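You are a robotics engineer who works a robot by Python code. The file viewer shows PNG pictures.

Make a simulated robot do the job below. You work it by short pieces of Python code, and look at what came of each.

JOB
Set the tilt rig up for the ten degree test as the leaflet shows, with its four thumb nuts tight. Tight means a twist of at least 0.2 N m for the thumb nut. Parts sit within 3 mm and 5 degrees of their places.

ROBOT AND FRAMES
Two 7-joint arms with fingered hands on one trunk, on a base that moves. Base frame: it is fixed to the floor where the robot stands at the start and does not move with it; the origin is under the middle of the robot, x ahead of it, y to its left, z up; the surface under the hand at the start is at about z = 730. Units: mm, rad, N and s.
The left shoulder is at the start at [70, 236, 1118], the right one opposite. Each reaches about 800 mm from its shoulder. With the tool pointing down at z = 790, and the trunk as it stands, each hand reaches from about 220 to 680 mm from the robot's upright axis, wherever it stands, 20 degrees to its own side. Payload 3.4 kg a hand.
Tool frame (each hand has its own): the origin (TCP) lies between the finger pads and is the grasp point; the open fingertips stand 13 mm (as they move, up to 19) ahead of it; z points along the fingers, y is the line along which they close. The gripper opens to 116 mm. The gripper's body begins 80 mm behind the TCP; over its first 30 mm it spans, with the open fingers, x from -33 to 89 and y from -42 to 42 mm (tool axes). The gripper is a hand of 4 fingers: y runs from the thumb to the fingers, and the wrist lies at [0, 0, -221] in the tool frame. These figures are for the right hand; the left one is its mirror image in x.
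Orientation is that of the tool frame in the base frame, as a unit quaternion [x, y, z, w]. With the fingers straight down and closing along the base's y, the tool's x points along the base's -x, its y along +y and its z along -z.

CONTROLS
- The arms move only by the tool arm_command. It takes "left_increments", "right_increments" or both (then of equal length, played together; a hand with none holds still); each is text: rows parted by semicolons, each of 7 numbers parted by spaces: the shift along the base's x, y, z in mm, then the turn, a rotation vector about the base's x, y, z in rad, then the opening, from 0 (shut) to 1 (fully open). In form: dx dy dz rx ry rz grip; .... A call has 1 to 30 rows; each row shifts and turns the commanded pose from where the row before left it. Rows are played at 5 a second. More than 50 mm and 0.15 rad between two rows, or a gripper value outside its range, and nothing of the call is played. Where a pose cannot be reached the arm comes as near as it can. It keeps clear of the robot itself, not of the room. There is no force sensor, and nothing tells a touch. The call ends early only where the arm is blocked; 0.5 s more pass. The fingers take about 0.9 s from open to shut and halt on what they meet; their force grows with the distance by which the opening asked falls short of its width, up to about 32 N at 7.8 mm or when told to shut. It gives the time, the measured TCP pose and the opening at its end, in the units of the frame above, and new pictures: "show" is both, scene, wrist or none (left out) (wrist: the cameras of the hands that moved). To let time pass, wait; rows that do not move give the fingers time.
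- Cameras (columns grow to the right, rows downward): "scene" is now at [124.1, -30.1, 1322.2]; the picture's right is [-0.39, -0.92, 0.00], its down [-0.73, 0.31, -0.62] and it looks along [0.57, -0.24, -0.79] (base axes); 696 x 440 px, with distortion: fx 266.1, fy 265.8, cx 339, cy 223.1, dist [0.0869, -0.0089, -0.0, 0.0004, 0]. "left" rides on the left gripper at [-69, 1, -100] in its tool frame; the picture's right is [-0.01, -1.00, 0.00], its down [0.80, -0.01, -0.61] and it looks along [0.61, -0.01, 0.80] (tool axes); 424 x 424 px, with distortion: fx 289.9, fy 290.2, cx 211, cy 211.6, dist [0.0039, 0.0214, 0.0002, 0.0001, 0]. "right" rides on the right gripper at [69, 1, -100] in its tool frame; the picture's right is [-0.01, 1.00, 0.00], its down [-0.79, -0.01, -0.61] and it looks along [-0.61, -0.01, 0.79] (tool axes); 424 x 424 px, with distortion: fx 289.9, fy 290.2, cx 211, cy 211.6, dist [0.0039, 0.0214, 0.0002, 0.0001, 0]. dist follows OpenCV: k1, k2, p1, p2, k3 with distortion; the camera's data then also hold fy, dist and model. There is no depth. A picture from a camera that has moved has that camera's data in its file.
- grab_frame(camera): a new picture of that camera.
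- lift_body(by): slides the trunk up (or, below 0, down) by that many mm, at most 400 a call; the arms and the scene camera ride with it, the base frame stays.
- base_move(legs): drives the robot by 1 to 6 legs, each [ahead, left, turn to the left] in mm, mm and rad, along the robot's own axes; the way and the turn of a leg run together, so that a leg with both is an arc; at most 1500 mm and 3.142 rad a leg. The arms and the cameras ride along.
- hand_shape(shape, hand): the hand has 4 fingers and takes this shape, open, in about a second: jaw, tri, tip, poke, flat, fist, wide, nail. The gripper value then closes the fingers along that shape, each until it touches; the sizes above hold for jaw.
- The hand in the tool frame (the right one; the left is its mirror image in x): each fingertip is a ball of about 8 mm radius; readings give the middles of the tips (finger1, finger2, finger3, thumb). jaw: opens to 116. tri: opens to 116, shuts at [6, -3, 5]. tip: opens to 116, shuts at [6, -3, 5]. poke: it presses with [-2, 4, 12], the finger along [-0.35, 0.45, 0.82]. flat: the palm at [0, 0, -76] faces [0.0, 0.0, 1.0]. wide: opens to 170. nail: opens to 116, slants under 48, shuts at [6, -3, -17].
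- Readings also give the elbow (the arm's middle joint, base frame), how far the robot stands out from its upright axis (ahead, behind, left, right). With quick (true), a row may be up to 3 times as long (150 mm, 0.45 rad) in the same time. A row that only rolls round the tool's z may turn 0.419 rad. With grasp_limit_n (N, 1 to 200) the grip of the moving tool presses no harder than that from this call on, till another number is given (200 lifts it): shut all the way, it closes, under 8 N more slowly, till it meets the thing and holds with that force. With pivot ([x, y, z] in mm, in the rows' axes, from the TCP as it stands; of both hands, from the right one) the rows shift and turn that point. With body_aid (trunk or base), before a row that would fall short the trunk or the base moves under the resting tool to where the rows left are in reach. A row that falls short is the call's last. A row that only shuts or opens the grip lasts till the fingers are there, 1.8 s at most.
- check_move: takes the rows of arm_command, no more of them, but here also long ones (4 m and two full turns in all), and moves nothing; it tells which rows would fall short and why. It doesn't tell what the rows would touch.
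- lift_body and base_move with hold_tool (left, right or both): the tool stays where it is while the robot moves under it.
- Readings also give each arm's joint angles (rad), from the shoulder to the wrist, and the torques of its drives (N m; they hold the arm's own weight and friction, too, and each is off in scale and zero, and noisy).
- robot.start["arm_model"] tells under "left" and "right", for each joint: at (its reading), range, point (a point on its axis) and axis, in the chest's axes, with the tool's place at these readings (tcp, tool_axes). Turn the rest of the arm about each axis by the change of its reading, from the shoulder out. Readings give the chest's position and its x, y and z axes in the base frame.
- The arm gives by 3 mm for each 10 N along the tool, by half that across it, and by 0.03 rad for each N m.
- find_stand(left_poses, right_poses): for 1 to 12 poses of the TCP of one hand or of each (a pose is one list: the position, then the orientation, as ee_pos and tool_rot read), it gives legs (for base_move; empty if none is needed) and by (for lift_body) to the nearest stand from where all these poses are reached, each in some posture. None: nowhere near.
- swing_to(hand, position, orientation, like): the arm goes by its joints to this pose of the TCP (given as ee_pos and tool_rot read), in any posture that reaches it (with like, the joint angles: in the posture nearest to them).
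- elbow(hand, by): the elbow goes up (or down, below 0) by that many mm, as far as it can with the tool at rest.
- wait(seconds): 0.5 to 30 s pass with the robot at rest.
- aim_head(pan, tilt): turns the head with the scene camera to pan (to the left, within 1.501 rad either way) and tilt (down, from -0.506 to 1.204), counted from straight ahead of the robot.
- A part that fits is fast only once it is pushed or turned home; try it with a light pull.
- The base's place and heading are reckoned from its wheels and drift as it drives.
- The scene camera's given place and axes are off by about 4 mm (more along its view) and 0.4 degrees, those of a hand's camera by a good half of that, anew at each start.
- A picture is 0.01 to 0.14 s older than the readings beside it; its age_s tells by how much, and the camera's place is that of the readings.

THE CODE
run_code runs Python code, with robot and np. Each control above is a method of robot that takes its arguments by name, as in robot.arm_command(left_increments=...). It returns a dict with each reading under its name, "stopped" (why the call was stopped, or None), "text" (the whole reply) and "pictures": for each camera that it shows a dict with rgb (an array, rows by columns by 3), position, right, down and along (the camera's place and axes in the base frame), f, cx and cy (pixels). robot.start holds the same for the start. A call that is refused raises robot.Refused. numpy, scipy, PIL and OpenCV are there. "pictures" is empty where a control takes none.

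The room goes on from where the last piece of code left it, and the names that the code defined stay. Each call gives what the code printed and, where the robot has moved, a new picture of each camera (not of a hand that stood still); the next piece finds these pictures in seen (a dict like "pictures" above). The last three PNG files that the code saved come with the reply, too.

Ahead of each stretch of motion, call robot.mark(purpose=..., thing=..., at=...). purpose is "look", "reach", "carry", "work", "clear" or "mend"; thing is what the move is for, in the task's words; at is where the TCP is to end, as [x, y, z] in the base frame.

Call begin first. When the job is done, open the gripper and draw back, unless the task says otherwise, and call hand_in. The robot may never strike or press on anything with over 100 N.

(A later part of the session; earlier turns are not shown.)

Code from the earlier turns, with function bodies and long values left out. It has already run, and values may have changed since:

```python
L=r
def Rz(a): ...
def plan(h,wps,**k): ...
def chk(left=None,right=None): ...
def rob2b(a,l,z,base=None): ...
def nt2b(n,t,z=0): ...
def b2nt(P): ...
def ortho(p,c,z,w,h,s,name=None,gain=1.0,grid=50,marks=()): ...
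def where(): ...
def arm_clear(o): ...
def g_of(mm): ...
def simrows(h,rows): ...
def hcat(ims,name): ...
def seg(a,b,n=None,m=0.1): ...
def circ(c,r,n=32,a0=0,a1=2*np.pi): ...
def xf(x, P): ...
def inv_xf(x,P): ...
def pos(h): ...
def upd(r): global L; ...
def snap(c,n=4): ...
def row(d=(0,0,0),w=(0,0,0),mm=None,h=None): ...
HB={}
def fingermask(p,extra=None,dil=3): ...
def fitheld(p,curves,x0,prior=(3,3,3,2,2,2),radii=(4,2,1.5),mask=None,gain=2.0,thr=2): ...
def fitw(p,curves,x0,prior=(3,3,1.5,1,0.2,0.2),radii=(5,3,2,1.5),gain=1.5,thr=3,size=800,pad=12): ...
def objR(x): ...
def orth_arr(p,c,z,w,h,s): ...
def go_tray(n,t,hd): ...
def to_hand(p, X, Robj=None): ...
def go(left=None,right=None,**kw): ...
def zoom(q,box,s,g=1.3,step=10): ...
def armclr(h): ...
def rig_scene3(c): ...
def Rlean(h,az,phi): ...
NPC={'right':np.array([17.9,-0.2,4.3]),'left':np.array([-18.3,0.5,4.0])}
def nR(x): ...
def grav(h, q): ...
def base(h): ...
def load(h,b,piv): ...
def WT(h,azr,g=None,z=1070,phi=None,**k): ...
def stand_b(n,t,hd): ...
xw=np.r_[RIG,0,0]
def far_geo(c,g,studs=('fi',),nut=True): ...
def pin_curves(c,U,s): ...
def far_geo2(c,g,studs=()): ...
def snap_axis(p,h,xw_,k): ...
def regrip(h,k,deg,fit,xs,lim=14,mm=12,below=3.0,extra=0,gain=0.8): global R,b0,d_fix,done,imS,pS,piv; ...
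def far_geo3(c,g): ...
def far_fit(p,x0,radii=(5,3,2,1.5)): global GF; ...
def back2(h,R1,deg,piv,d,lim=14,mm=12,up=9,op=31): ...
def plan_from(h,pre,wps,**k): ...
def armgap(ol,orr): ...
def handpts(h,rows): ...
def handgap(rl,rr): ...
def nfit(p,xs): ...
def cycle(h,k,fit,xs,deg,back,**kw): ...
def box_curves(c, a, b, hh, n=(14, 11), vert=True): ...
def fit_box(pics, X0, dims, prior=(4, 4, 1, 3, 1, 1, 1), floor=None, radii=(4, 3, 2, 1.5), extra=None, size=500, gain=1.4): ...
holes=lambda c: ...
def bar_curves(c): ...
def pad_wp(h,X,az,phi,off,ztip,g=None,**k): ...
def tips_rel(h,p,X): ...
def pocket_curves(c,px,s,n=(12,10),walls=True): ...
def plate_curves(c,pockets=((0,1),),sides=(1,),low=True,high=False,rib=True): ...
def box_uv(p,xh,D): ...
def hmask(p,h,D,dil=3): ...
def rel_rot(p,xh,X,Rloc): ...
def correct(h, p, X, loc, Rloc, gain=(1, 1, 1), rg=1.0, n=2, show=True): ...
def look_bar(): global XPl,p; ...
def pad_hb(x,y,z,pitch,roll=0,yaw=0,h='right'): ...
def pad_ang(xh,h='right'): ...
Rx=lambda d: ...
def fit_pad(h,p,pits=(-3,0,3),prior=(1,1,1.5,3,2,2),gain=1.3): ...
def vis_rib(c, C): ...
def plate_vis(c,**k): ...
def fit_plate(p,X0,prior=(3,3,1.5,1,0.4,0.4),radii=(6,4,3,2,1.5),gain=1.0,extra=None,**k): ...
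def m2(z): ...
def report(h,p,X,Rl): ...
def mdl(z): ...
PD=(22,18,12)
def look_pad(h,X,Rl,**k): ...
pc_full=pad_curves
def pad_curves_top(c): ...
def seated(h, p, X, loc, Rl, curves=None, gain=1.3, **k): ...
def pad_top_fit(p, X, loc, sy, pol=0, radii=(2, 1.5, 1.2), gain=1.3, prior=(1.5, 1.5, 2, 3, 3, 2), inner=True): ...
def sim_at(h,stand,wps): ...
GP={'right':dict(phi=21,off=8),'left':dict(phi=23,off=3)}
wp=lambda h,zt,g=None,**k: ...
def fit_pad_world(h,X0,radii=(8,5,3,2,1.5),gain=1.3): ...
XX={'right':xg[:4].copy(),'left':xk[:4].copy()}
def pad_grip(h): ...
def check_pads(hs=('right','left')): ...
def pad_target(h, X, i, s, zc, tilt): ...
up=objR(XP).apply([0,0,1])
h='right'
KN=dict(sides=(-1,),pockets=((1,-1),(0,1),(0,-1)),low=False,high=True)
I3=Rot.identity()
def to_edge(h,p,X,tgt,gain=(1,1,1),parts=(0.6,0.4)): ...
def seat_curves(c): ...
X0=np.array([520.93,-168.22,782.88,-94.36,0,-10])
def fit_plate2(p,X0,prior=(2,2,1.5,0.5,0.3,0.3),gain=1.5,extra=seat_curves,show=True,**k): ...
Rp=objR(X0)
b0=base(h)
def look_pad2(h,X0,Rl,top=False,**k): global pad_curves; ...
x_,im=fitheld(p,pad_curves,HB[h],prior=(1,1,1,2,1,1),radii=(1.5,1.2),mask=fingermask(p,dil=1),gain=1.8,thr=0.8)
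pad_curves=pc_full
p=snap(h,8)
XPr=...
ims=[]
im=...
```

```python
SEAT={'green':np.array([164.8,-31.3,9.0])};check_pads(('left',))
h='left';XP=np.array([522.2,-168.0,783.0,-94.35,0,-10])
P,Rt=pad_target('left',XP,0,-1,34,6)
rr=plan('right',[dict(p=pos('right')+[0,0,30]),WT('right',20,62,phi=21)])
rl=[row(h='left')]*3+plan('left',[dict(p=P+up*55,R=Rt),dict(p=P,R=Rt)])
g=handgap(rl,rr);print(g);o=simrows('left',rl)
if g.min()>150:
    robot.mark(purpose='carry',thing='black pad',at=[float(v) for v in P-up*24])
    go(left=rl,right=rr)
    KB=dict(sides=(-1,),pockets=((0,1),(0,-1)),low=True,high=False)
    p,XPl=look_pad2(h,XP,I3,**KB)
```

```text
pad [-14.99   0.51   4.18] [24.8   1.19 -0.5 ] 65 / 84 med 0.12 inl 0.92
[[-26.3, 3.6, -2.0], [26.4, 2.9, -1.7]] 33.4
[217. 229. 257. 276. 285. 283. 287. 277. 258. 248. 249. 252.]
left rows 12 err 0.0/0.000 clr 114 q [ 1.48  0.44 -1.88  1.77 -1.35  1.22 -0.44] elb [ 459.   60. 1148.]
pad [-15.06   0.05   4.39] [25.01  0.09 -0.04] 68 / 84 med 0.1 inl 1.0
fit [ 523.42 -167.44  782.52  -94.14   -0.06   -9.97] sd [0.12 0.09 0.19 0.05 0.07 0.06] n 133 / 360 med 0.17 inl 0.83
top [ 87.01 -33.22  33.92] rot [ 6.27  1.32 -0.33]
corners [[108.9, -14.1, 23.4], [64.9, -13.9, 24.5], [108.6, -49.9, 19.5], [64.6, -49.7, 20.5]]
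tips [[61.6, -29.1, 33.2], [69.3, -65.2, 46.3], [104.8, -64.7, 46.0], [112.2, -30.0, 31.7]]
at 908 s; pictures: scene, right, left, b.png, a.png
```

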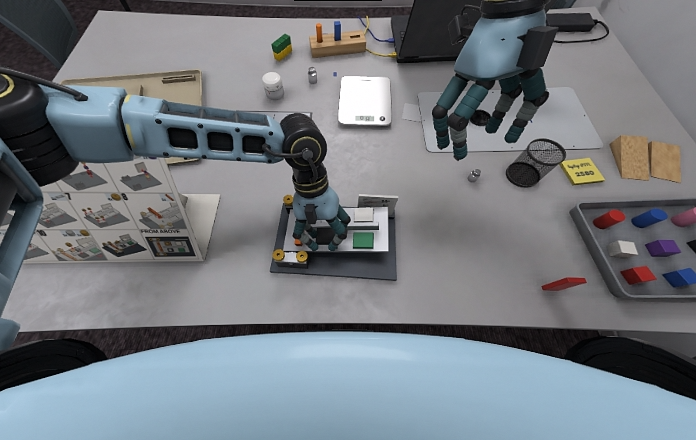

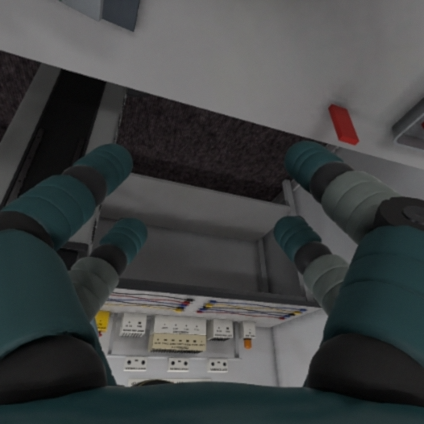

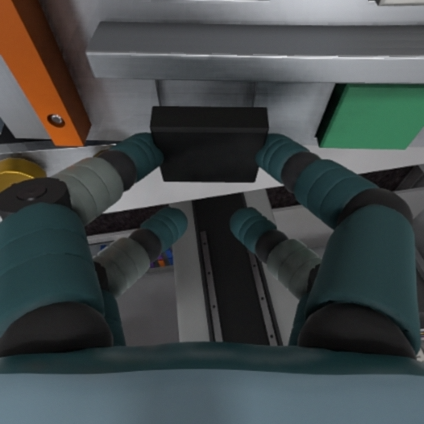

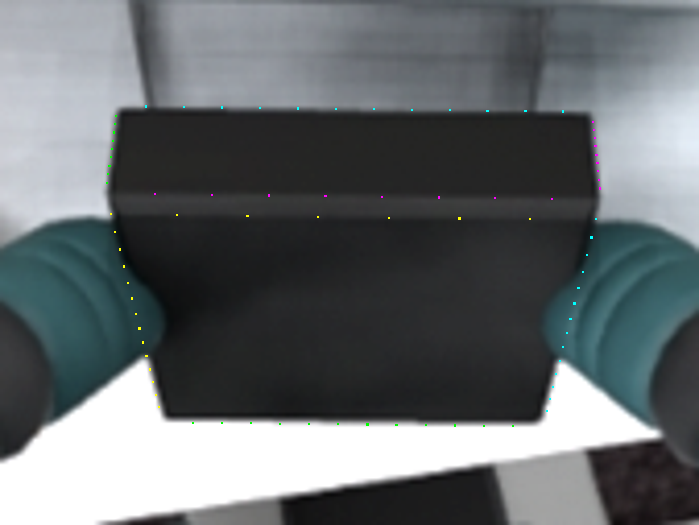

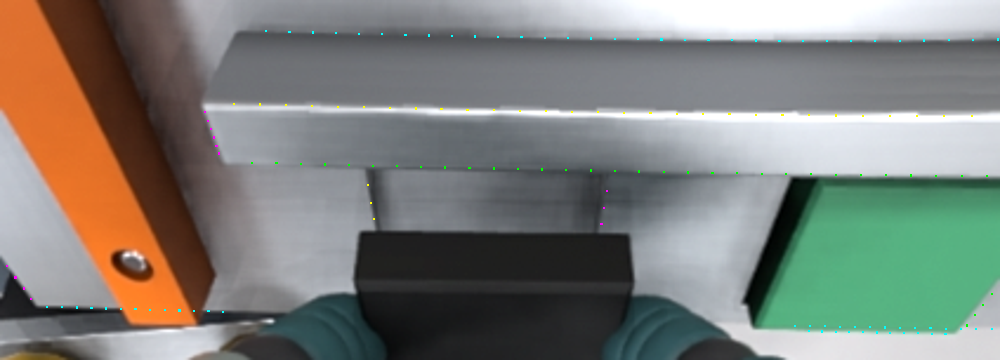

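```python
go(left=correct(h,p,XPl,[84.6,-32.0,16.4],Rx(6.3),rg=0.9))
p,XPl=look_pad2(h,np.r_[XPl[:4],0,-10],I3,**KB)
```

```text
pad [-15.12   0.08   4.36] [25.09  0.12 -0.07] 56 / 84 med 0.06 inl 0.98
fit [ 523.24 -167.04  782.65  -94.18   -0.13   -9.99] sd [0.12 0.08 0.18 0.06 0.07 0.08] n 116 / 358 med 0.18 inl 0.84
top [ 84.5  -31.99  17.13] rot [ 6.34  0.34 -0.27]
corners [[106.5, -12.9, 7.0], [62.5, -12.7, 7.3], [106.3, -48.6, 3.1], [62.3, -48.5, 3.3]]
tips [[59.2, -27.9, 16.0], [65.6, -64.3, 29.6], [104.1, -64.0, 29.1], [109.8, -28.9, 15.3]]
at 908 s; pictures: scene, left, b.png, a.png
```

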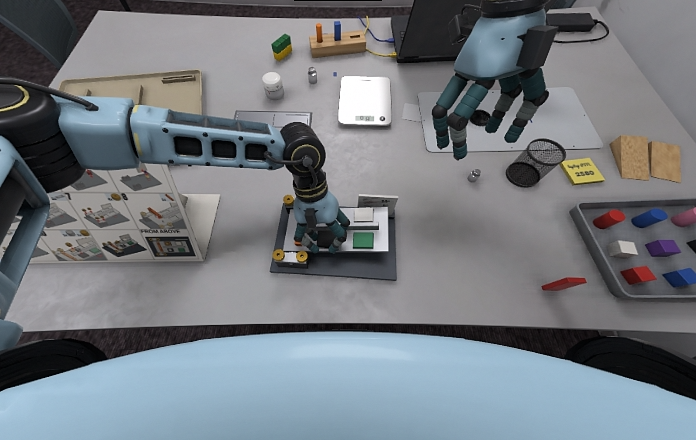

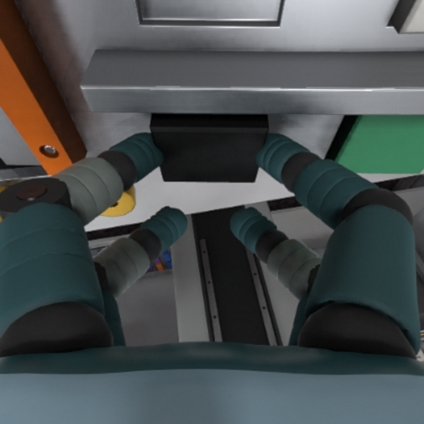

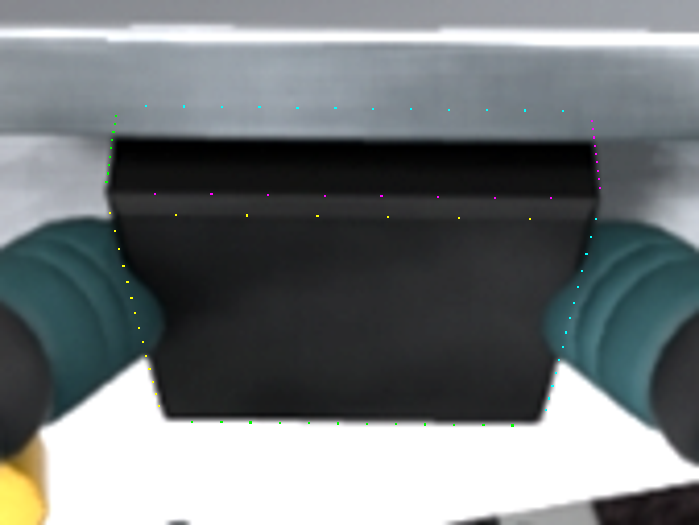

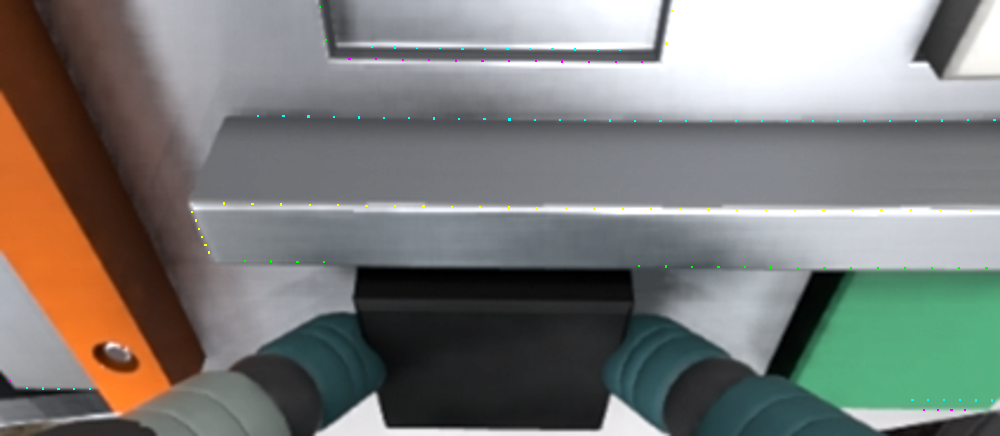

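```python
Rp=objR(XPl);b0=base(h);hb0=HB[h].copy()
go(left=[row(Rp.apply([0.1,0,-2.3]),h=h),row(Rp.apply([0,0,-2.2]),h=h),row(Rp.apply([0,0,-1.5]),h=h)])
p,XPl=look_pad2(h,np.r_[XPl[:4],0,-10],I3,top=True,**KB);print(load(h,b0,[-10,0,10]))
hb1=HB[h].copy();HB[h]=hb0;report(h,p,XPl,I3);HB[h]=hb1
```

```text
pad [-15.56   0.51   4.41] [22.22  0.57 -0.67] 35 / 54 med 0.09 inl 0.83
fit [ 522.77 -167.59  783.05  -94.15   -0.03  -10.02] sd [0.14 0.09 0.2  0.08 0.08 0.1 ] n 107 / 358 med 0.18 inl 0.84
top [ 84.86 -31.26  11.85] rot [ 3.43 -0.53  0.37]
corners [[106.8, -12.4, 1.2], [62.8, -12.7, 0.7], [107.1, -48.4, -1.0], [63.1, -48.6, -1.4]]
tips [[60.5, -28.5, 10.2], [67.2, -64.1, 24.6], [103.4, -63.7, 24.4], [110.5, -27.6, 10.2]]
(array([-1.1, -1. ,  2.4]), -0.013)
top [ 85.29 -31.67  12.04] rot [ 6.3  -0.06 -0.22]
corners [[107.4, -12.5, 2.1], [63.4, -12.4, 2.1], [107.2, -48.3, -1.8], [63.2, -48.2, -1.9]]
tips [[60.5, -28.5, 10.2], [67.2, -64.1, 24.6], [103.4, -63.7, 24.4], [110.5, -27.6, 10.2]]
at 910 s; pictures: scene, left, b.png, a.png
```

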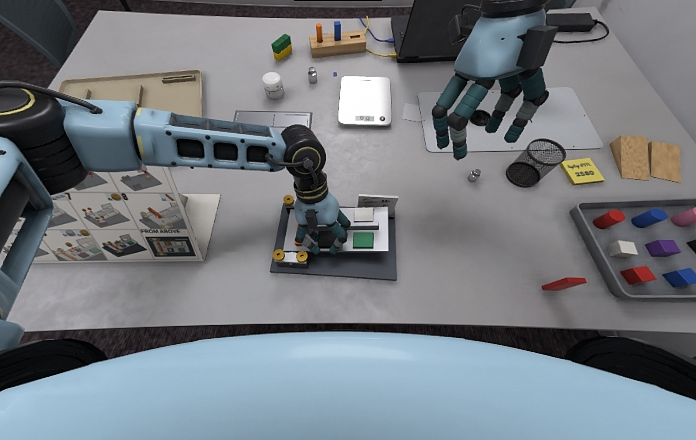

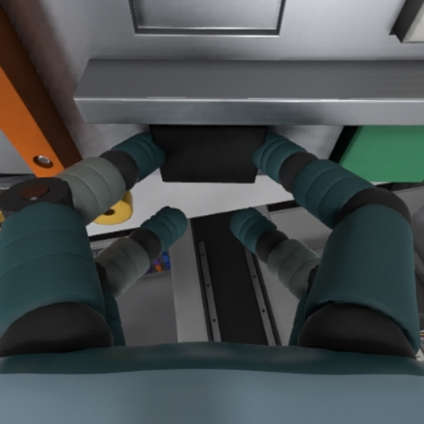

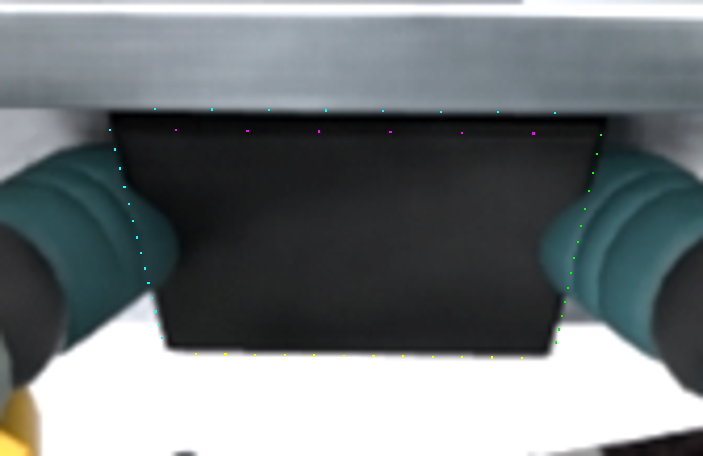

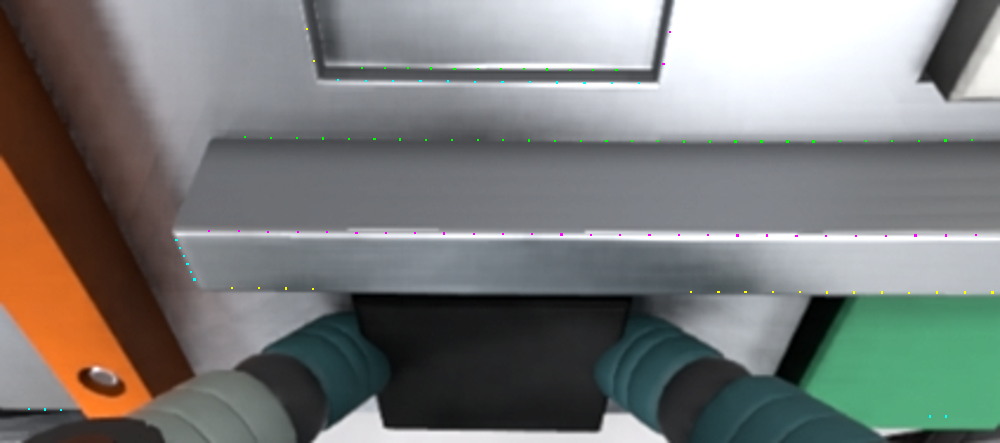

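```python
go(left=[row(Rp.apply([-0.3,-1.0,-1.2]),h=h),row(h=h)]);print(load(h,b0,[-10,0,10]))
robot.mark(purpose='clear',thing='black pad',at=[float(v) for v in pos(h)+up*30])
go(left=[row(up*0.5,mm=42,h=h),row(up*0.7,mm=52,h=h),row(up*6,mm=54,h=h),row(up*16,mm=54,h=h),row(up*12,mm=54,h=h)])
p=snap(h,8);hmask(p,h,None)
XPl,im=fit_plate(p,np.r_[XPl[:4],0,-10],radii=(4,3,2,1.5,1.2),gain=1.3,prior=(2,2,1.5,0.3,0.15,0.15),extra=seat_curves,sides=(-1,),pockets=((0,1),),low=True,high=False);im.save('a.png')
ims=[]
for pol in(1,-1):
    z,im=pad_top_fit(p,XPl,np.array([84.6,-31.2,9.1]),1,pol,gain=3,radii=(3,2,1.5,1.2));ims.append(im)
hcat(ims,'b.png')
```

```text
(array([-0.4, -0.8,  4.7]), -0.047)
fit [ 522.98 -168.22  784.34  -94.15   -0.02  -10.02] sd [0.12 0.09 0.21 0.05 0.07 0.06] n 166 / 320 med 0.24 inl 0.74
fit [ 84.48 -31.69   8.1   -0.     0.37   0.4 ] sd [0.07 0.41 0.25 1.29 0.61 0.26] n 46 / 60 med 0.06 inl 1.0
fit [ 84.43 -31.56   8.13  -0.43  -0.19   0.33] sd [0.07 0.19 0.25 0.35 0.62 0.26] n 60 / 60 med 0.1 inl 0.93
at 913 s; pictures: scene, left, a.png, b.png
```

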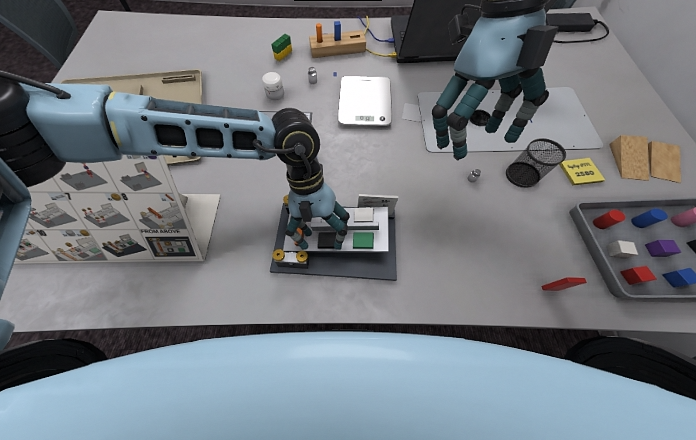

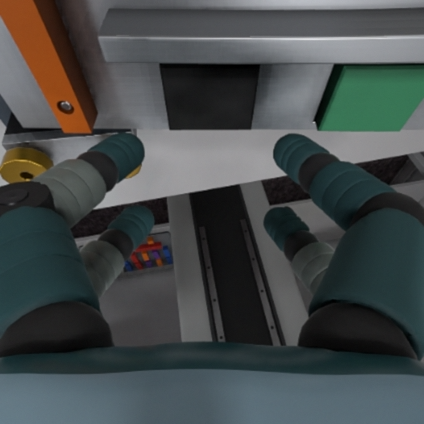

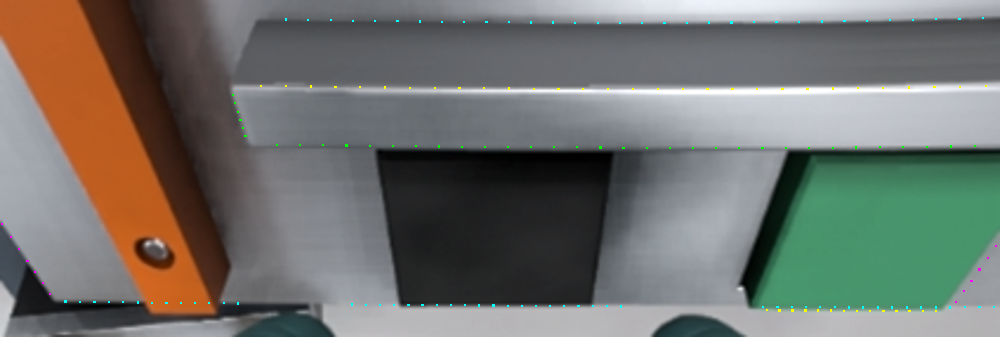

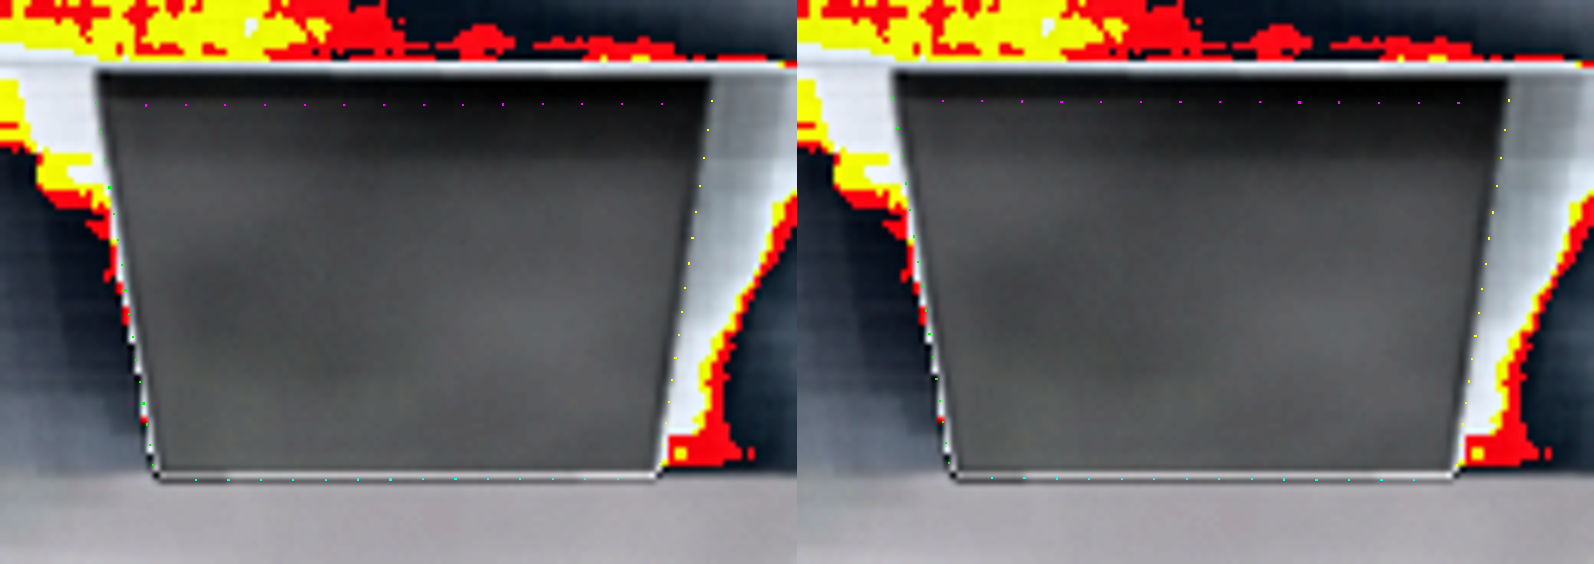

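```python
SEAT={'green':np.array([164.8,-31.3,8.8]),'black':np.array([84.45,-31.5,8.6])}
rl=plan('left',[dict(p=pos('left')+[0,0,35]),WT('left',50,40,phi=25)]);o=simrows('left',rl);print(handgap(rl,None))
go(left=rl)
ps=snap('scene',8);x,im=fitw(ps,rig_scene3,xw);print(x)
RREF=orth_arr(ps,(500,-267),741,400,280,1.0);ortho(ps,(515,-265),800,400,280,2.5,'b.png',1.1,0)
robot.mark(purpose='reach',thing='cork pad and brass disc in the tray',at=[float(v) for v in nt2b(752,512,745)])
ps=go_tray(985,772,-93);print(where(),armclr('right'))
ortho(ps,(790,350),744,480,200,3.2,'a.png',1.2,50)
XC,im1=fit_box([ps],np.array([751.6,512.5,744.4,17.]),(22,18,11.5),prior=(4,4,0.01,3,0.01,0.01,0.01),size=380);XC=XC[:4]
GP['right']=dict(phi=24,off=3);XX['right']=XC;w=wp('right',42,58)
rr=plan('right',[dict(p=w['p']+[0,0,80],R=w['R'],g=w['g']),w]);o=simrows('right',rr+plan_from('right',rr,[wp('right',9,51)])[len(rr):]);print(handgap(None,rr));chk(None,rr)
```

```text
left rows 10 err 0.0/0.000 clr 112 q [ 1.9   1.05 -1.69  1.81 -0.93  1.65  0.11] elb [ 355.  191. 1228.]
[251. 253. 273. 296. 317. 336. 352. 368. 379. 384.]
fit [ 515.31 -265.34  741.88  -94.2    -0.02    0.01] sd [0.27 0.23 0.71 0.12 0.2  0.2 ] n 100 / 100 med 0.08 inl 1.0
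[ 515.31 -265.34  741.88  -94.2    -0.02    0.01]
match 0.98 1.3999999999999997
reg PSI -0.5171 ORG [-244.46  158.67    0.  ] res [0. 0. 0.]
robot [982.32 771.23 -93.21]
[982.32 771.23 -93.21] 111
fit [752.18 512.04 744.4   17.42  22.    18.    11.5 ] sd [0.25 0.24 0.01 0.89 0.01 0.01 0.01] n 69 / 69 med 0.14 inl 0.86
right rows 12 err 0.0/0.000 clr 33 q [ 1.6   0.72 -2.41  2.02 -1.55  1.08 -0.73] elb [ 566.  504. 1167.]
[378. 373. 373. 378. 388. 390. 394. 398. 401.]
right every row is in reach
right fingertips at the last pose, as now bent (base frame): [[624.0, 236.0, 774.0], [632.0, 270.0, 790.0], [706.0, 254.0, 790.0], [700.0, 220.0, 774.0]]
at 926 s; pictures: scene, right, left, b.png, a.png
```

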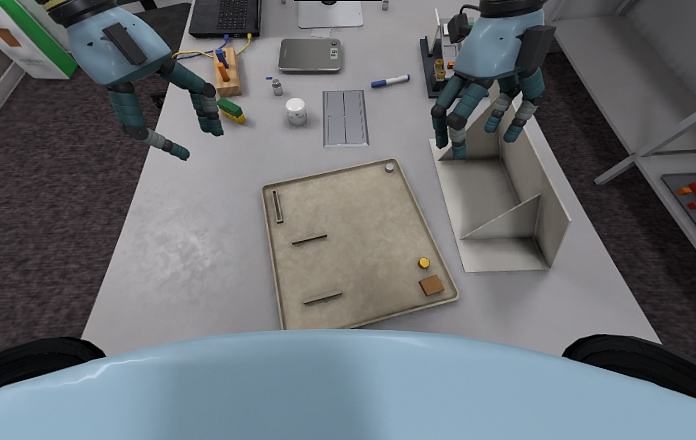

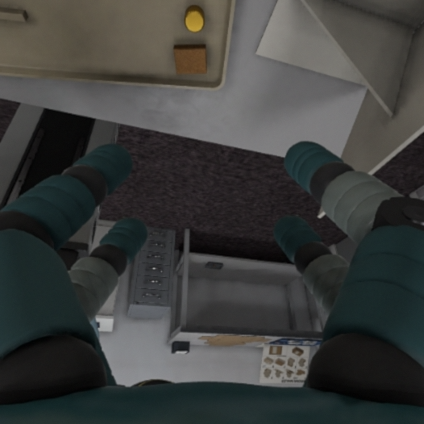

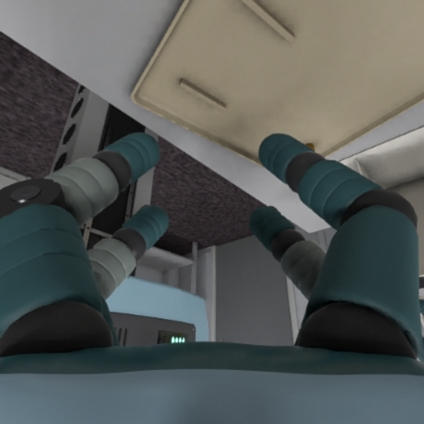

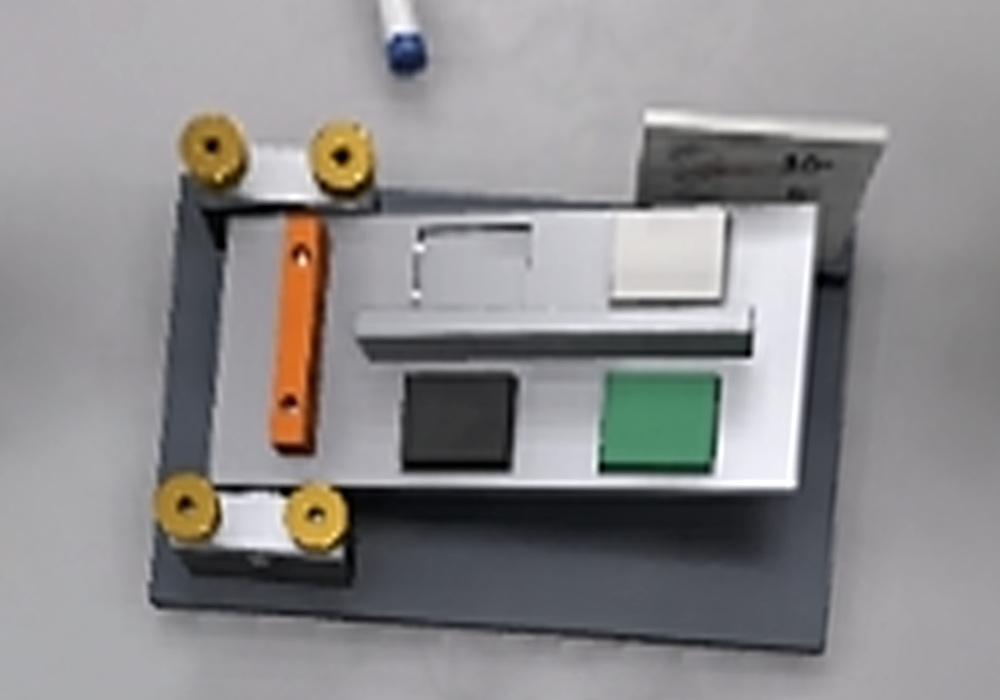

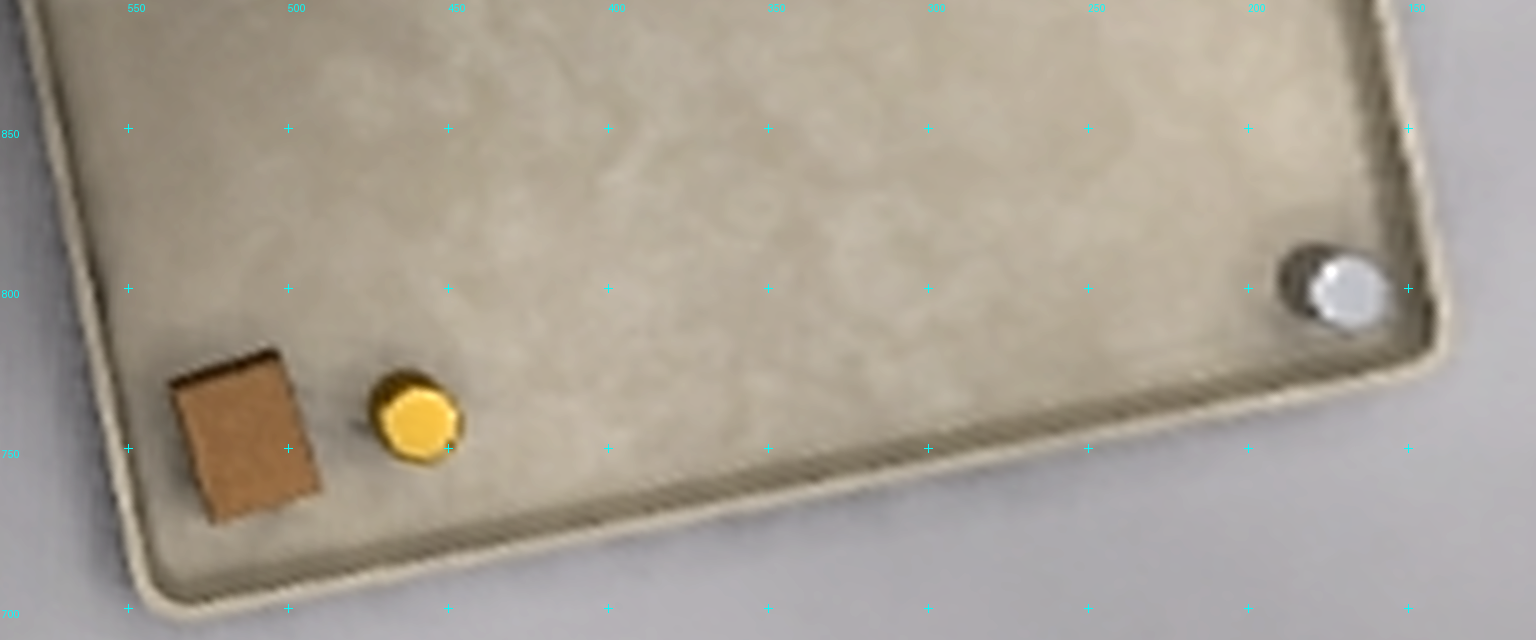

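```python
h='right';robot.mark(purpose='reach',thing='cork pad',at=[float(v) for v in wp(h,9)['p']])
go(right=rr);print(armclr(h),b2nt(L['right_elbow']))
p,x,im=fit_pad_world(h,XC,gain=1.6);XX[h]=x[:4].copy();im.save('a.png')
w=wp(h,9.3,51);rr=plan(h,[dict(p=w['p']+[0,0,10],R=w['R'],g=g_of(51)),dict(w,v=12)]);o=simrows(h,rr)
```

```text
37 [ 534.49  531.47 1152.5 ]
fit [752.34 514.59 744.95  17.09   0.    -0.  ] sd [0.05 0.12 0.15 0.17 0.01 0.01] n 84 / 84 med 0.09 inl 0.96
right rows 3 err 0.0/0.000 clr 18 q [ 1.44  0.83 -2.22  2.03 -1.66  1.22 -0.73] elb [ 546.  526. 1139.]
at 929 s; pictures: scene, right, a.png
```

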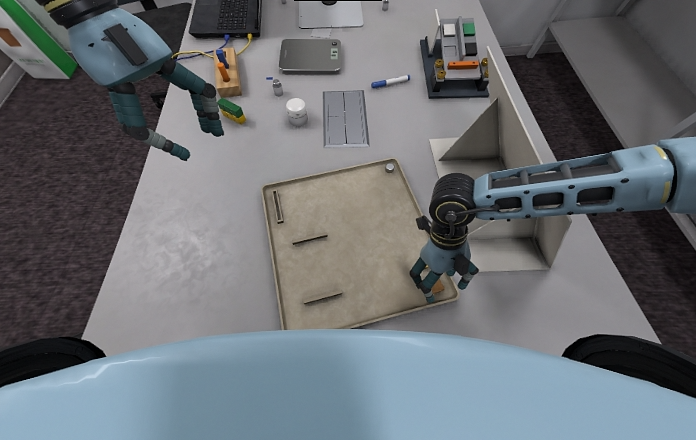

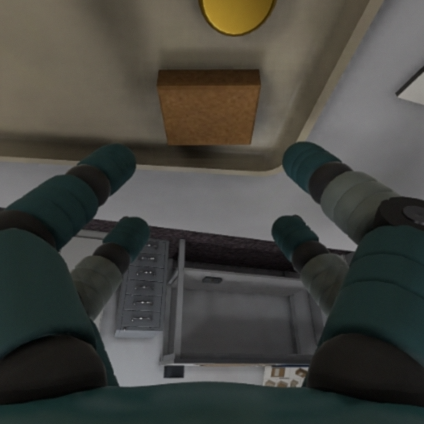

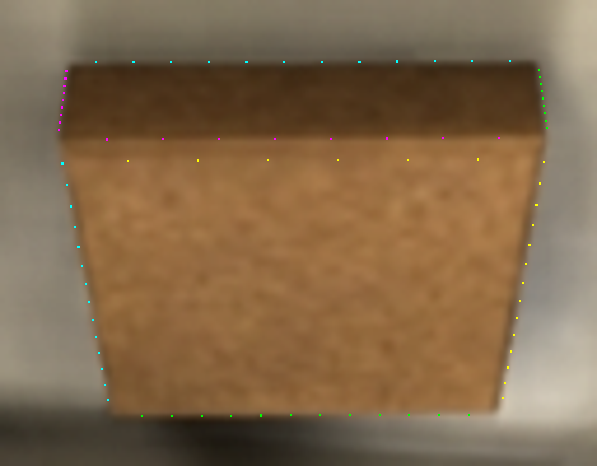

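```python
upd(robot.elbow(hand='right',by=35));print(armclr(h),b2nt(L['right_elbow']))
w=wp(h,9.3,51);rr=plan(h,[dict(p=w['p']+[0,0,10],R=w['R'],g=g_of(51)),dict(w,v=12)]);o=simrows(h,rr)
if arm_clear(o)>24:
    go(right=rr);print(armclr(h))
    p,x,im=fit_pad_world(h,XX[h],radii=(6,4,3,2,1.5),gain=1.6);XX[h]=x[:4].copy();im.save('a.png');print(tips_rel(h,p,x).tolist(),base(h))
```

```text
53 [ 557.08  510.16 1189.4 ]
right rows 3 err 0.0/0.000 clr 34 q [ 1.61  0.72 -2.42  2.03 -1.55  1.07 -0.72] elb [ 566.  504. 1168.]
26
fit [753.37 513.88 746.    17.18   0.    -0.  ] sd [0.06 0.12 0.12 0.18 0.01 0.01] n 70 / 84 med 0.15 inl 0.96
[[-32.3, -2.5, -3.7], [-34.4, 32.5, 11.7], [32.6, 32.7, 10.8], [32.5, -2.2, -3.0]] [ 5.8   0.97  1.16 -0.05 -0.55 -0.52  0.  ]
at 931 s; pictures: scene, right, a.png
```

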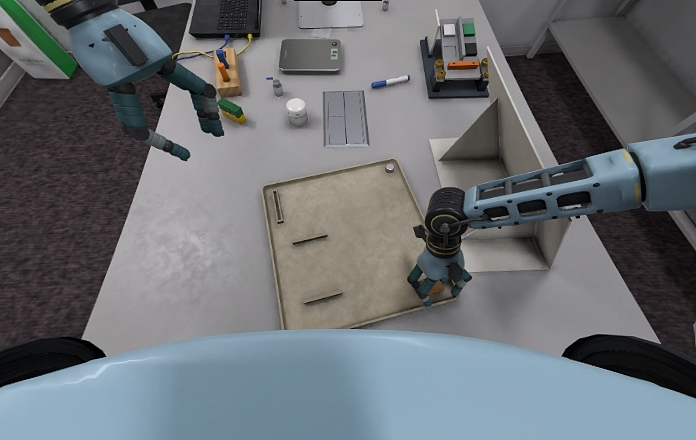

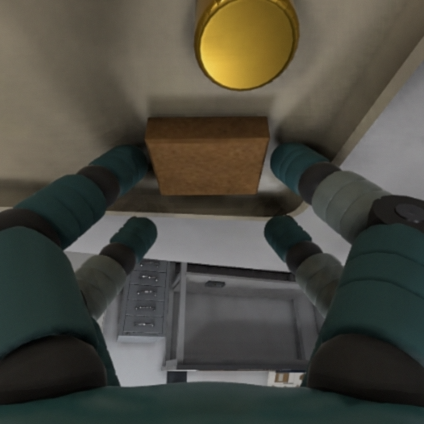

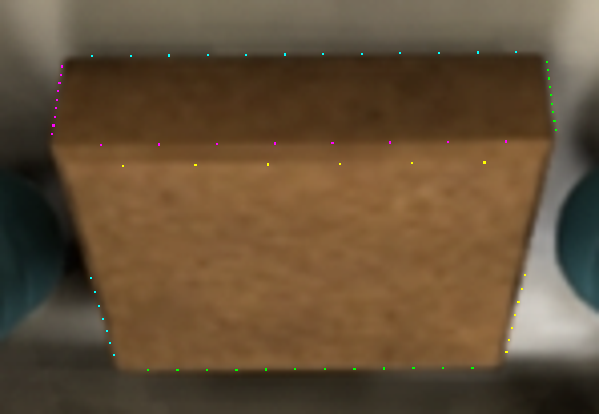

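```python
go(right=[row(mm=44,h=h)]+[row(mm=32,h=h)]*3,grasp_limit_n=12)
p=snap(h,8);HB[h]=to_hand(p,xf(np.r_[XX[h],0,0],[[0,0,0]])[0],objR(XX[h])*Rz(np.pi))
im=fit_pad(h,p,pits=(0,),prior=(2,2,2,3,2,2),gain=1.6);print(pad_grip(h),L[h+'_finger_gap'])
robot.mark(purpose='carry',thing='cork pad',at=[float(v) for v in rob2b(400,-200,1070)])
go(right=[row((0,0,4),h=h),row((0,0,9),h=h),row((0,0,14),h=h)]);print(check_pads(('right',)))
# the brass disc from this picture
def disc_curves(c,Rd,Hd,k=1.0):
    an=np.arctan2(c[1],c[0]);D=np.hypot(c[0],c[1]);o=[]
    if D>Rd*1.3:
        t=np.arccos(Rd/D);o+=[circ([0,0,-Hd],Rd,16,an-t+0.15,an+t-0.15)]+[seg([Rd*np.cos(an+s*t),Rd*np.sin(an+s*t),-k],[Rd*np.cos(an+s*t),Rd*np.sin(an+s*t),-Hd],7,0.12) for s in(1,-1)]
        o+=[circ([0,0,0],Rd-k,12,an-t+0.2,an+t-0.2)]
    steep=c[2]>D+Rd
    o.append(circ([0,0,-k if steep else 0],Rd if steep else Rd-k,16,an+np.pi-1.2,an+np.pi+1.2));return o
pB=snap(h,8);pB['mask']=fingermask(pB,dil=2);zoom(p,(180,0,320,110),8,1.5).save('b.png')
```

```text
pad [14.61  0.65  2.45] [23.79  0.46  0.07] 75 / 84 med 0.19 inl 0.91
[[26.4, 3.1, -3.0], [-27.5, 2.1, -2.5]] 34.7
pad [14.48  0.59  2.88] [24.2   0.32 -0.19] 74 / 84 med 0.1 inl 0.88
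[[27.7, 3.4, -3.9], [-27.2, 2.8, -4.2]] 35.9
True
at 933 s; pictures: scene, right, a.png, b.png
```

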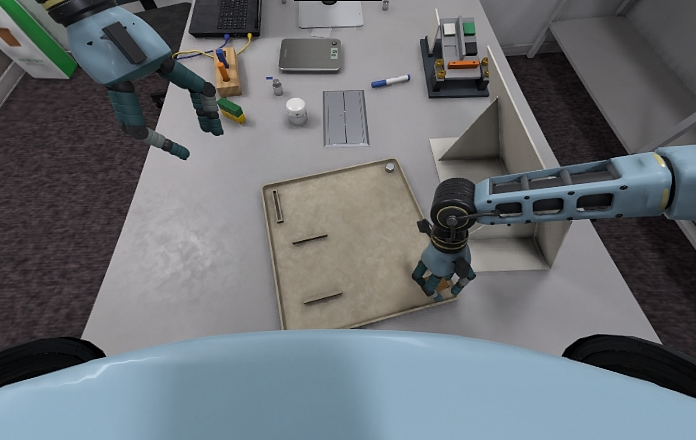

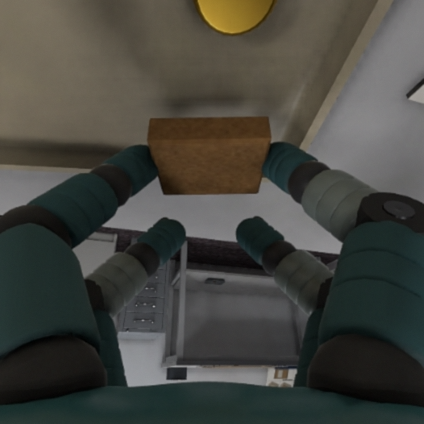

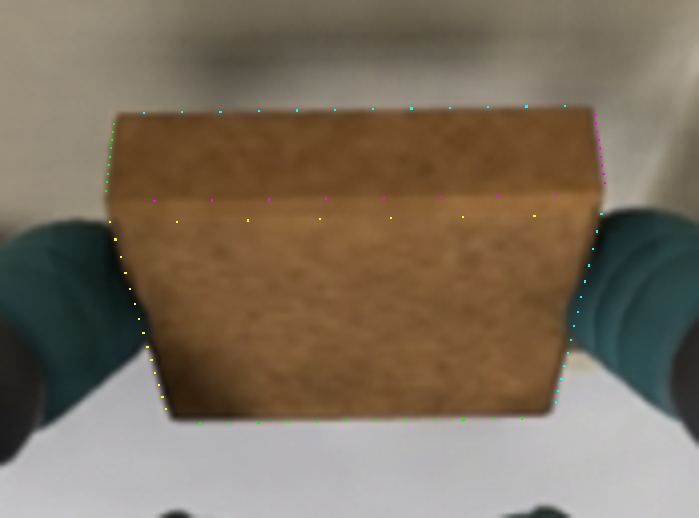

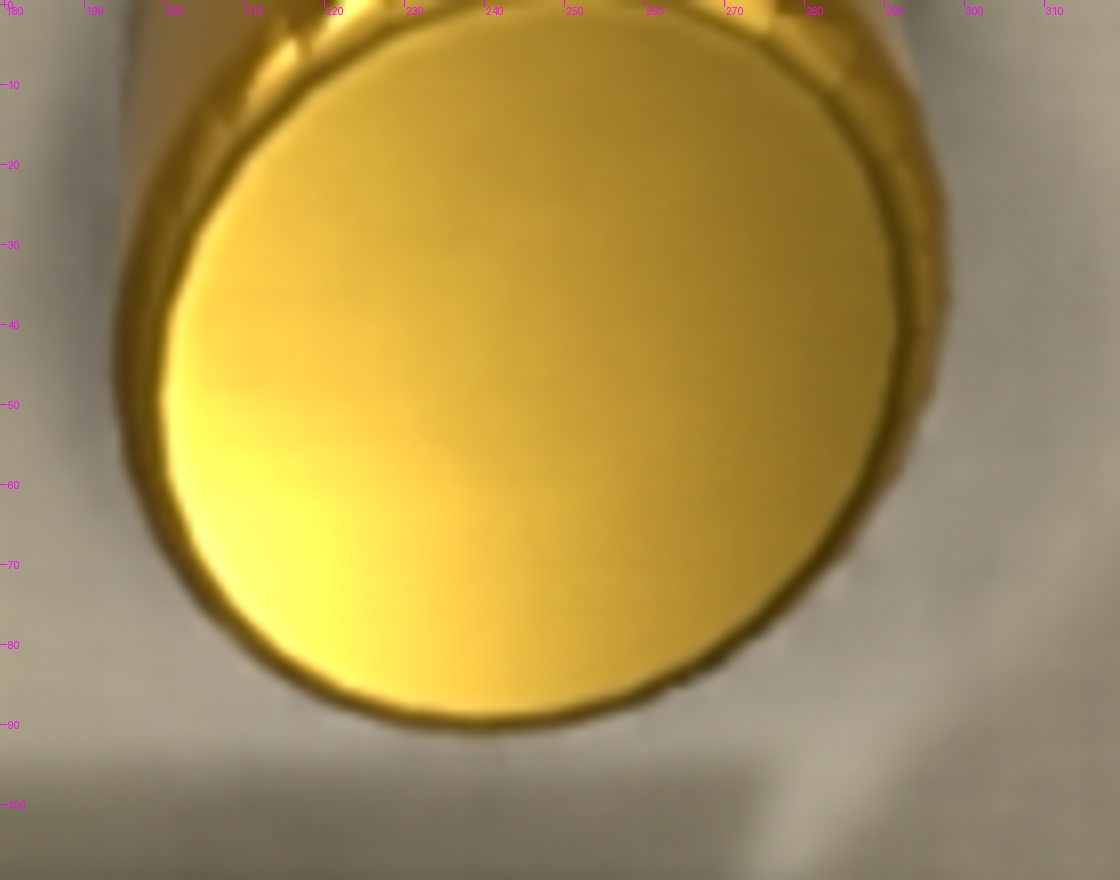

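```python
DD=dict(R=12.5,H=16.,k=1.2);XB=np.array([758.5,461,748.4])
def disc_wp(h,X,az,phi,ztip,g=None,**k):
    R_=Rlean(h,az,phi);return dict(p=nt2b(X[0],X[1],X[2]-DD['H']+ztip)-R_.apply(NPC[h]),R=R_,g=None if g is None else g_of(g),**k)
rr=plan('right',[dict(p=pos('right')+[0,0,70]),WT('right',85,phi=24)]);o=simrows('right',rr)
for az in(0,-20,-35):
    w=disc_wp('left',XB,az,25,46,44)
    rl=[row(h='left')]*4+plan('left',[dict(p=w['p']+[0,0,70],R=w['R'],g=w['g']),w]);o=simrows('left',plan_from('left',rl,[disc_wp('left',XB,az,25,10,36)]));print(az,handgap(rl,rr),[b2nt(x).round() for x in o[-1]['pts'][5:]])
    chk(plan_from('left',rl,[disc_wp('left',XB,az,25,10,36)]),None)
```

```text
right rows 12 err 0.0/0.000 clr 35 q [ 2.02  0.69 -1.77  1.95 -1.33  1.93 -1.85] elb [ 580.  513. 1275.]
left rows 21 err 0.0/0.000 clr 125 q [ 1.4  -0.32 -2.19  1.3  -1.71  0.56  1.83] elb [1092.  448. 1121.]
0 [403. 398. 389. 375. 351. 296. 242. 199. 174. 151. 131. 109.  91.  86. 103. 114. 127. 135.] [array([837., 461., 954.]), array([814., 461., 904.]), array([744., 461., 754.])]
left left hand would fall short: row 15, 16 (row 15: the arm would meet the other arm; short by 41.0 mm and 0.07 rad; the last pose is in reach with the trunk moved by -300.0 mm; with body_aid the robot looks for a place from which the rows are in reach)
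left fingertips at the last pose, as now bent (base frame): [[658.0, 209.0, 742.0], [628.0, 226.0, 758.0], [601.0, 177.0, 758.0], [630.0, 160.0, 741.0]]
left rows 21 err 0.0/0.000 clr 124 q [ 1.31 -0.29 -2.09  1.18 -1.44  0.66  1.13] elb [1098.  450. 1102.]
-20 [403. 398. 389. 375. 351. 296. 242. 199. 172. 148. 125. 101.  76.  67.  84.  94. 110. 119.] [array([832., 434., 954.]), array([810., 442., 904.]), array([744., 466., 754.])]
left left hand would fall short: row 14, 15, 16 (row 14: the arm would meet the other arm; short by 10.0 mm and 0.0 rad; the last pose is in reach with the trunk moved by 50.0 mm; with body_aid the robot looks for a place from which the rows are in reach)
left fingertips at the last pose, as now bent (base frame): [[665.0, 203.0, 742.0], [643.0, 229.0, 758.0], [600.0, 192.0, 758.0], [623.0, 167.0, 741.0]]
left rows 21 err 0.0/0.000 clr 121 q [ 1.25 -0.31 -2.03  1.06 -1.31  0.8   0.69] elb [1093.  458. 1089.]
-35 [403. 398. 389. 375. 351. 296. 243. 200. 172. 145. 119.  94.  64.  54.  75.  77.  96. 106.] [array([823., 416., 954.]), array([804., 429., 904.]), array([746., 469., 754.])]
left left hand would fall short: row 14, 15, 16 (row 14: the arm would meet the other arm; short by 24.0 mm and 0.0 rad; the last pose is in reach with the trunk moved by -350.0 mm; with body_aid the robot looks for a place from which the rows are in reach)
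left fingertips at the last pose, as now bent (base frame): [[669.0, 196.0, 742.0], [654.0, 227.0, 758.0], [604.0, 203.0, 758.0], [619.0, 173.0, 741.0]]
at 933 s; pictures: scene
```

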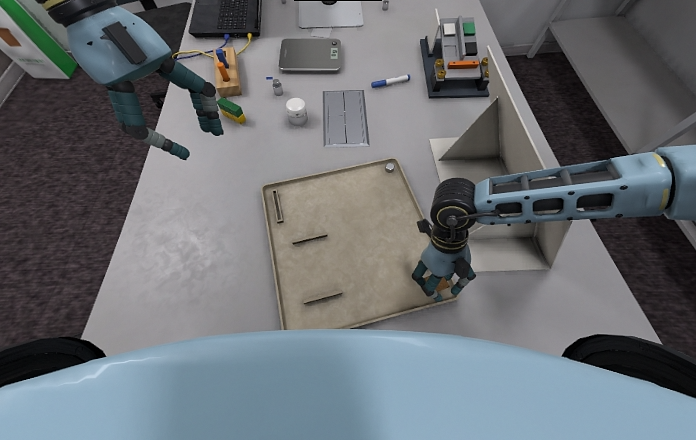

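```python
az=0;w=disc_wp('left',XB,az,25,46,44)
rl=[row(h='left')]*5+plan('left',[dict(p=w['p']+[30,0,45]*np.ones(3)*0+nt2b(30,0,45)-nt2b(0,0,0),R=w['R'],g=w['g']),w])
for a,l,z_ in((470,-270,1110),(430,-300,1110),(500,-230,1110)):
    rr=plan('right',[dict(p=pos('right')+[0,0,70]),dict(p=rob2b(a,l,z_),R=Rlean('right',where()[2]+85,24))]);o=simrows('right',rr);print(a,l,z_,handgap(rl,rr),[b2nt(x).round() for x in o[-1]['pts'][3:]]);chk(None,rr)
```

```text
right rows 12 err 0.0/0.000 clr 35 q [ 2.07  0.74 -1.82  1.66 -1.44  1.98 -2.22] elb [ 569.  526. 1281.]
470 -270 1110 [403. 398. 392. 386. 380. 360. 325. 296. 281. 273. 266. 253. 238. 223. 216. 216. 227. 239. 240.] [array([ 569.,  526., 1281.]), array([ 623.,  442., 1298.]), array([ 776.,  304., 1312.]), array([ 753.,  307., 1262.]), array([ 686.,  317., 1110.])]
right every row is in reach
right fingertips at the last pose, as now bent (base frame): [[504.0, 63.0, 1098.0], [482.0, 90.0, 1115.0], [506.0, 121.0, 1115.0], [537.0, 107.0, 1098.0]]
right rows 12 err 0.0/0.000 clr 20 q [ 2.14  0.91 -1.84  1.86 -1.43  2.   -2.19] elb [ 535.  562. 1277.]
430 -300 1110 [403. 398. 394. 392. 389. 372. 339. 311. 296. 288. 282. 268. 248. 230. 215. 208. 212. 224. 230.] [array([ 535.,  562., 1277.]), array([ 591.,  479., 1295.]), array([ 748.,  346., 1312.]), array([ 726.,  349., 1262.]), array([ 659.,  359., 1110.])]
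right every row is in reach
right fingertips at the last pose, as now bent (base frame): [[501.0, 113.0, 1098.0], [479.0, 140.0, 1115.0], [503.0, 171.0, 1115.0], [534.0, 157.0, 1098.0]]
right rows 12 err 0.0/0.000 clr 35 q [ 2.03  0.56 -1.81  1.47 -1.44  1.97 -2.23] elb [ 610.  497. 1284.]
500 -230 1110 [403. 398. 390. 379. 369. 344. 306. 276. 262. 252. 246. 235. 222. 214. 215. 224. 238. 239. 240.] [array([ 610.,  497., 1284.]), array([ 663.,  412., 1300.]), array([ 814.,  272., 1312.]), array([ 792.,  275., 1262.]), array([ 725.,  285., 1110.])]
right every row is in reach
right fingertips at the last pose, as now bent (base frame): [[521.0, 16.0, 1098.0], [500.0, 44.0, 1115.0], [524.0, 74.0, 1115.0], [554.0, 60.0, 1098.0]]
at 933 s; pictures: scene
```

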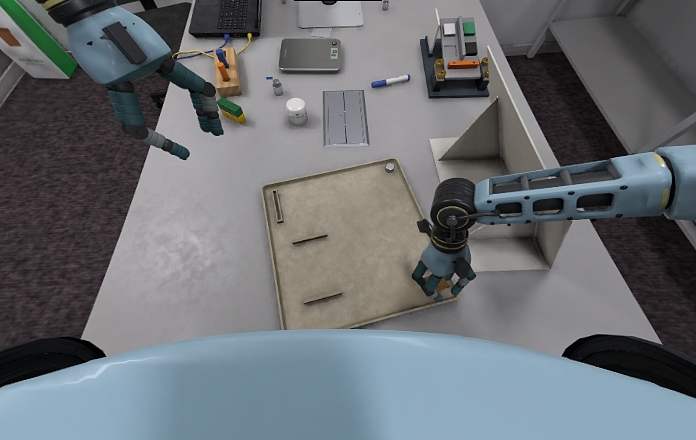

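```python
rr=plan('right',[dict(p=pos('right')+[0,0,100]),dict(p=rob2b(475,-250,1110),R=Rlean('right',where()[2]+85,24))]);o=simrows('right',rr);print(handgap(rl,rr).min())
robot.mark(purpose='reach',thing='brass disc',at=[float(v) for v in disc_wp('left',XB,0,25,11)['p']])
go(left=rl,right=rr);check_pads(('right',))
h='left';p=snap(h,8);hmask(p,h,None,dil=1)
def fit_disc_world(p,X0,prior=(4,4,1.5,0.01,0.01,0.01),radii=(8,5,3,2,1.5),gain=1.3):
    cs=disc_curves(inv_xf(np.r_[X0[:3],0,0,0],p['position']),DD['R'],DD['H'],DD['k']);return fitw(p,lambda c:cs,np.r_[X0[:3],0],prior=prior,radii=radii,gain=gain,thr=1.0,size=700)
x,im=fit_disc_world(p,XB);im.save('b.png')
```

```text
right rows 12 err 0.0/0.000 clr 36 q [ 2.05  0.67 -1.79  1.62 -1.43  1.99 -2.19] elb [ 583.  515. 1282.]
207.0
pad [14.86  0.35  3.38] [24.7  -0.16  0.28] 73 / 84 med 0.16 inl 0.86
[[27.9, 3.4, -3.6], [-28.9, 2.6, -3.3]] 35.0
fit [757.53 461.85 747.12  -0.    -0.     0.  ] sd [0.29 0.06 0.38 0.01 0.01 0.01] n 58 / 58 med 0.23 inl 0.86
at 939 s; pictures: scene, right, left, a.png, b.png
```

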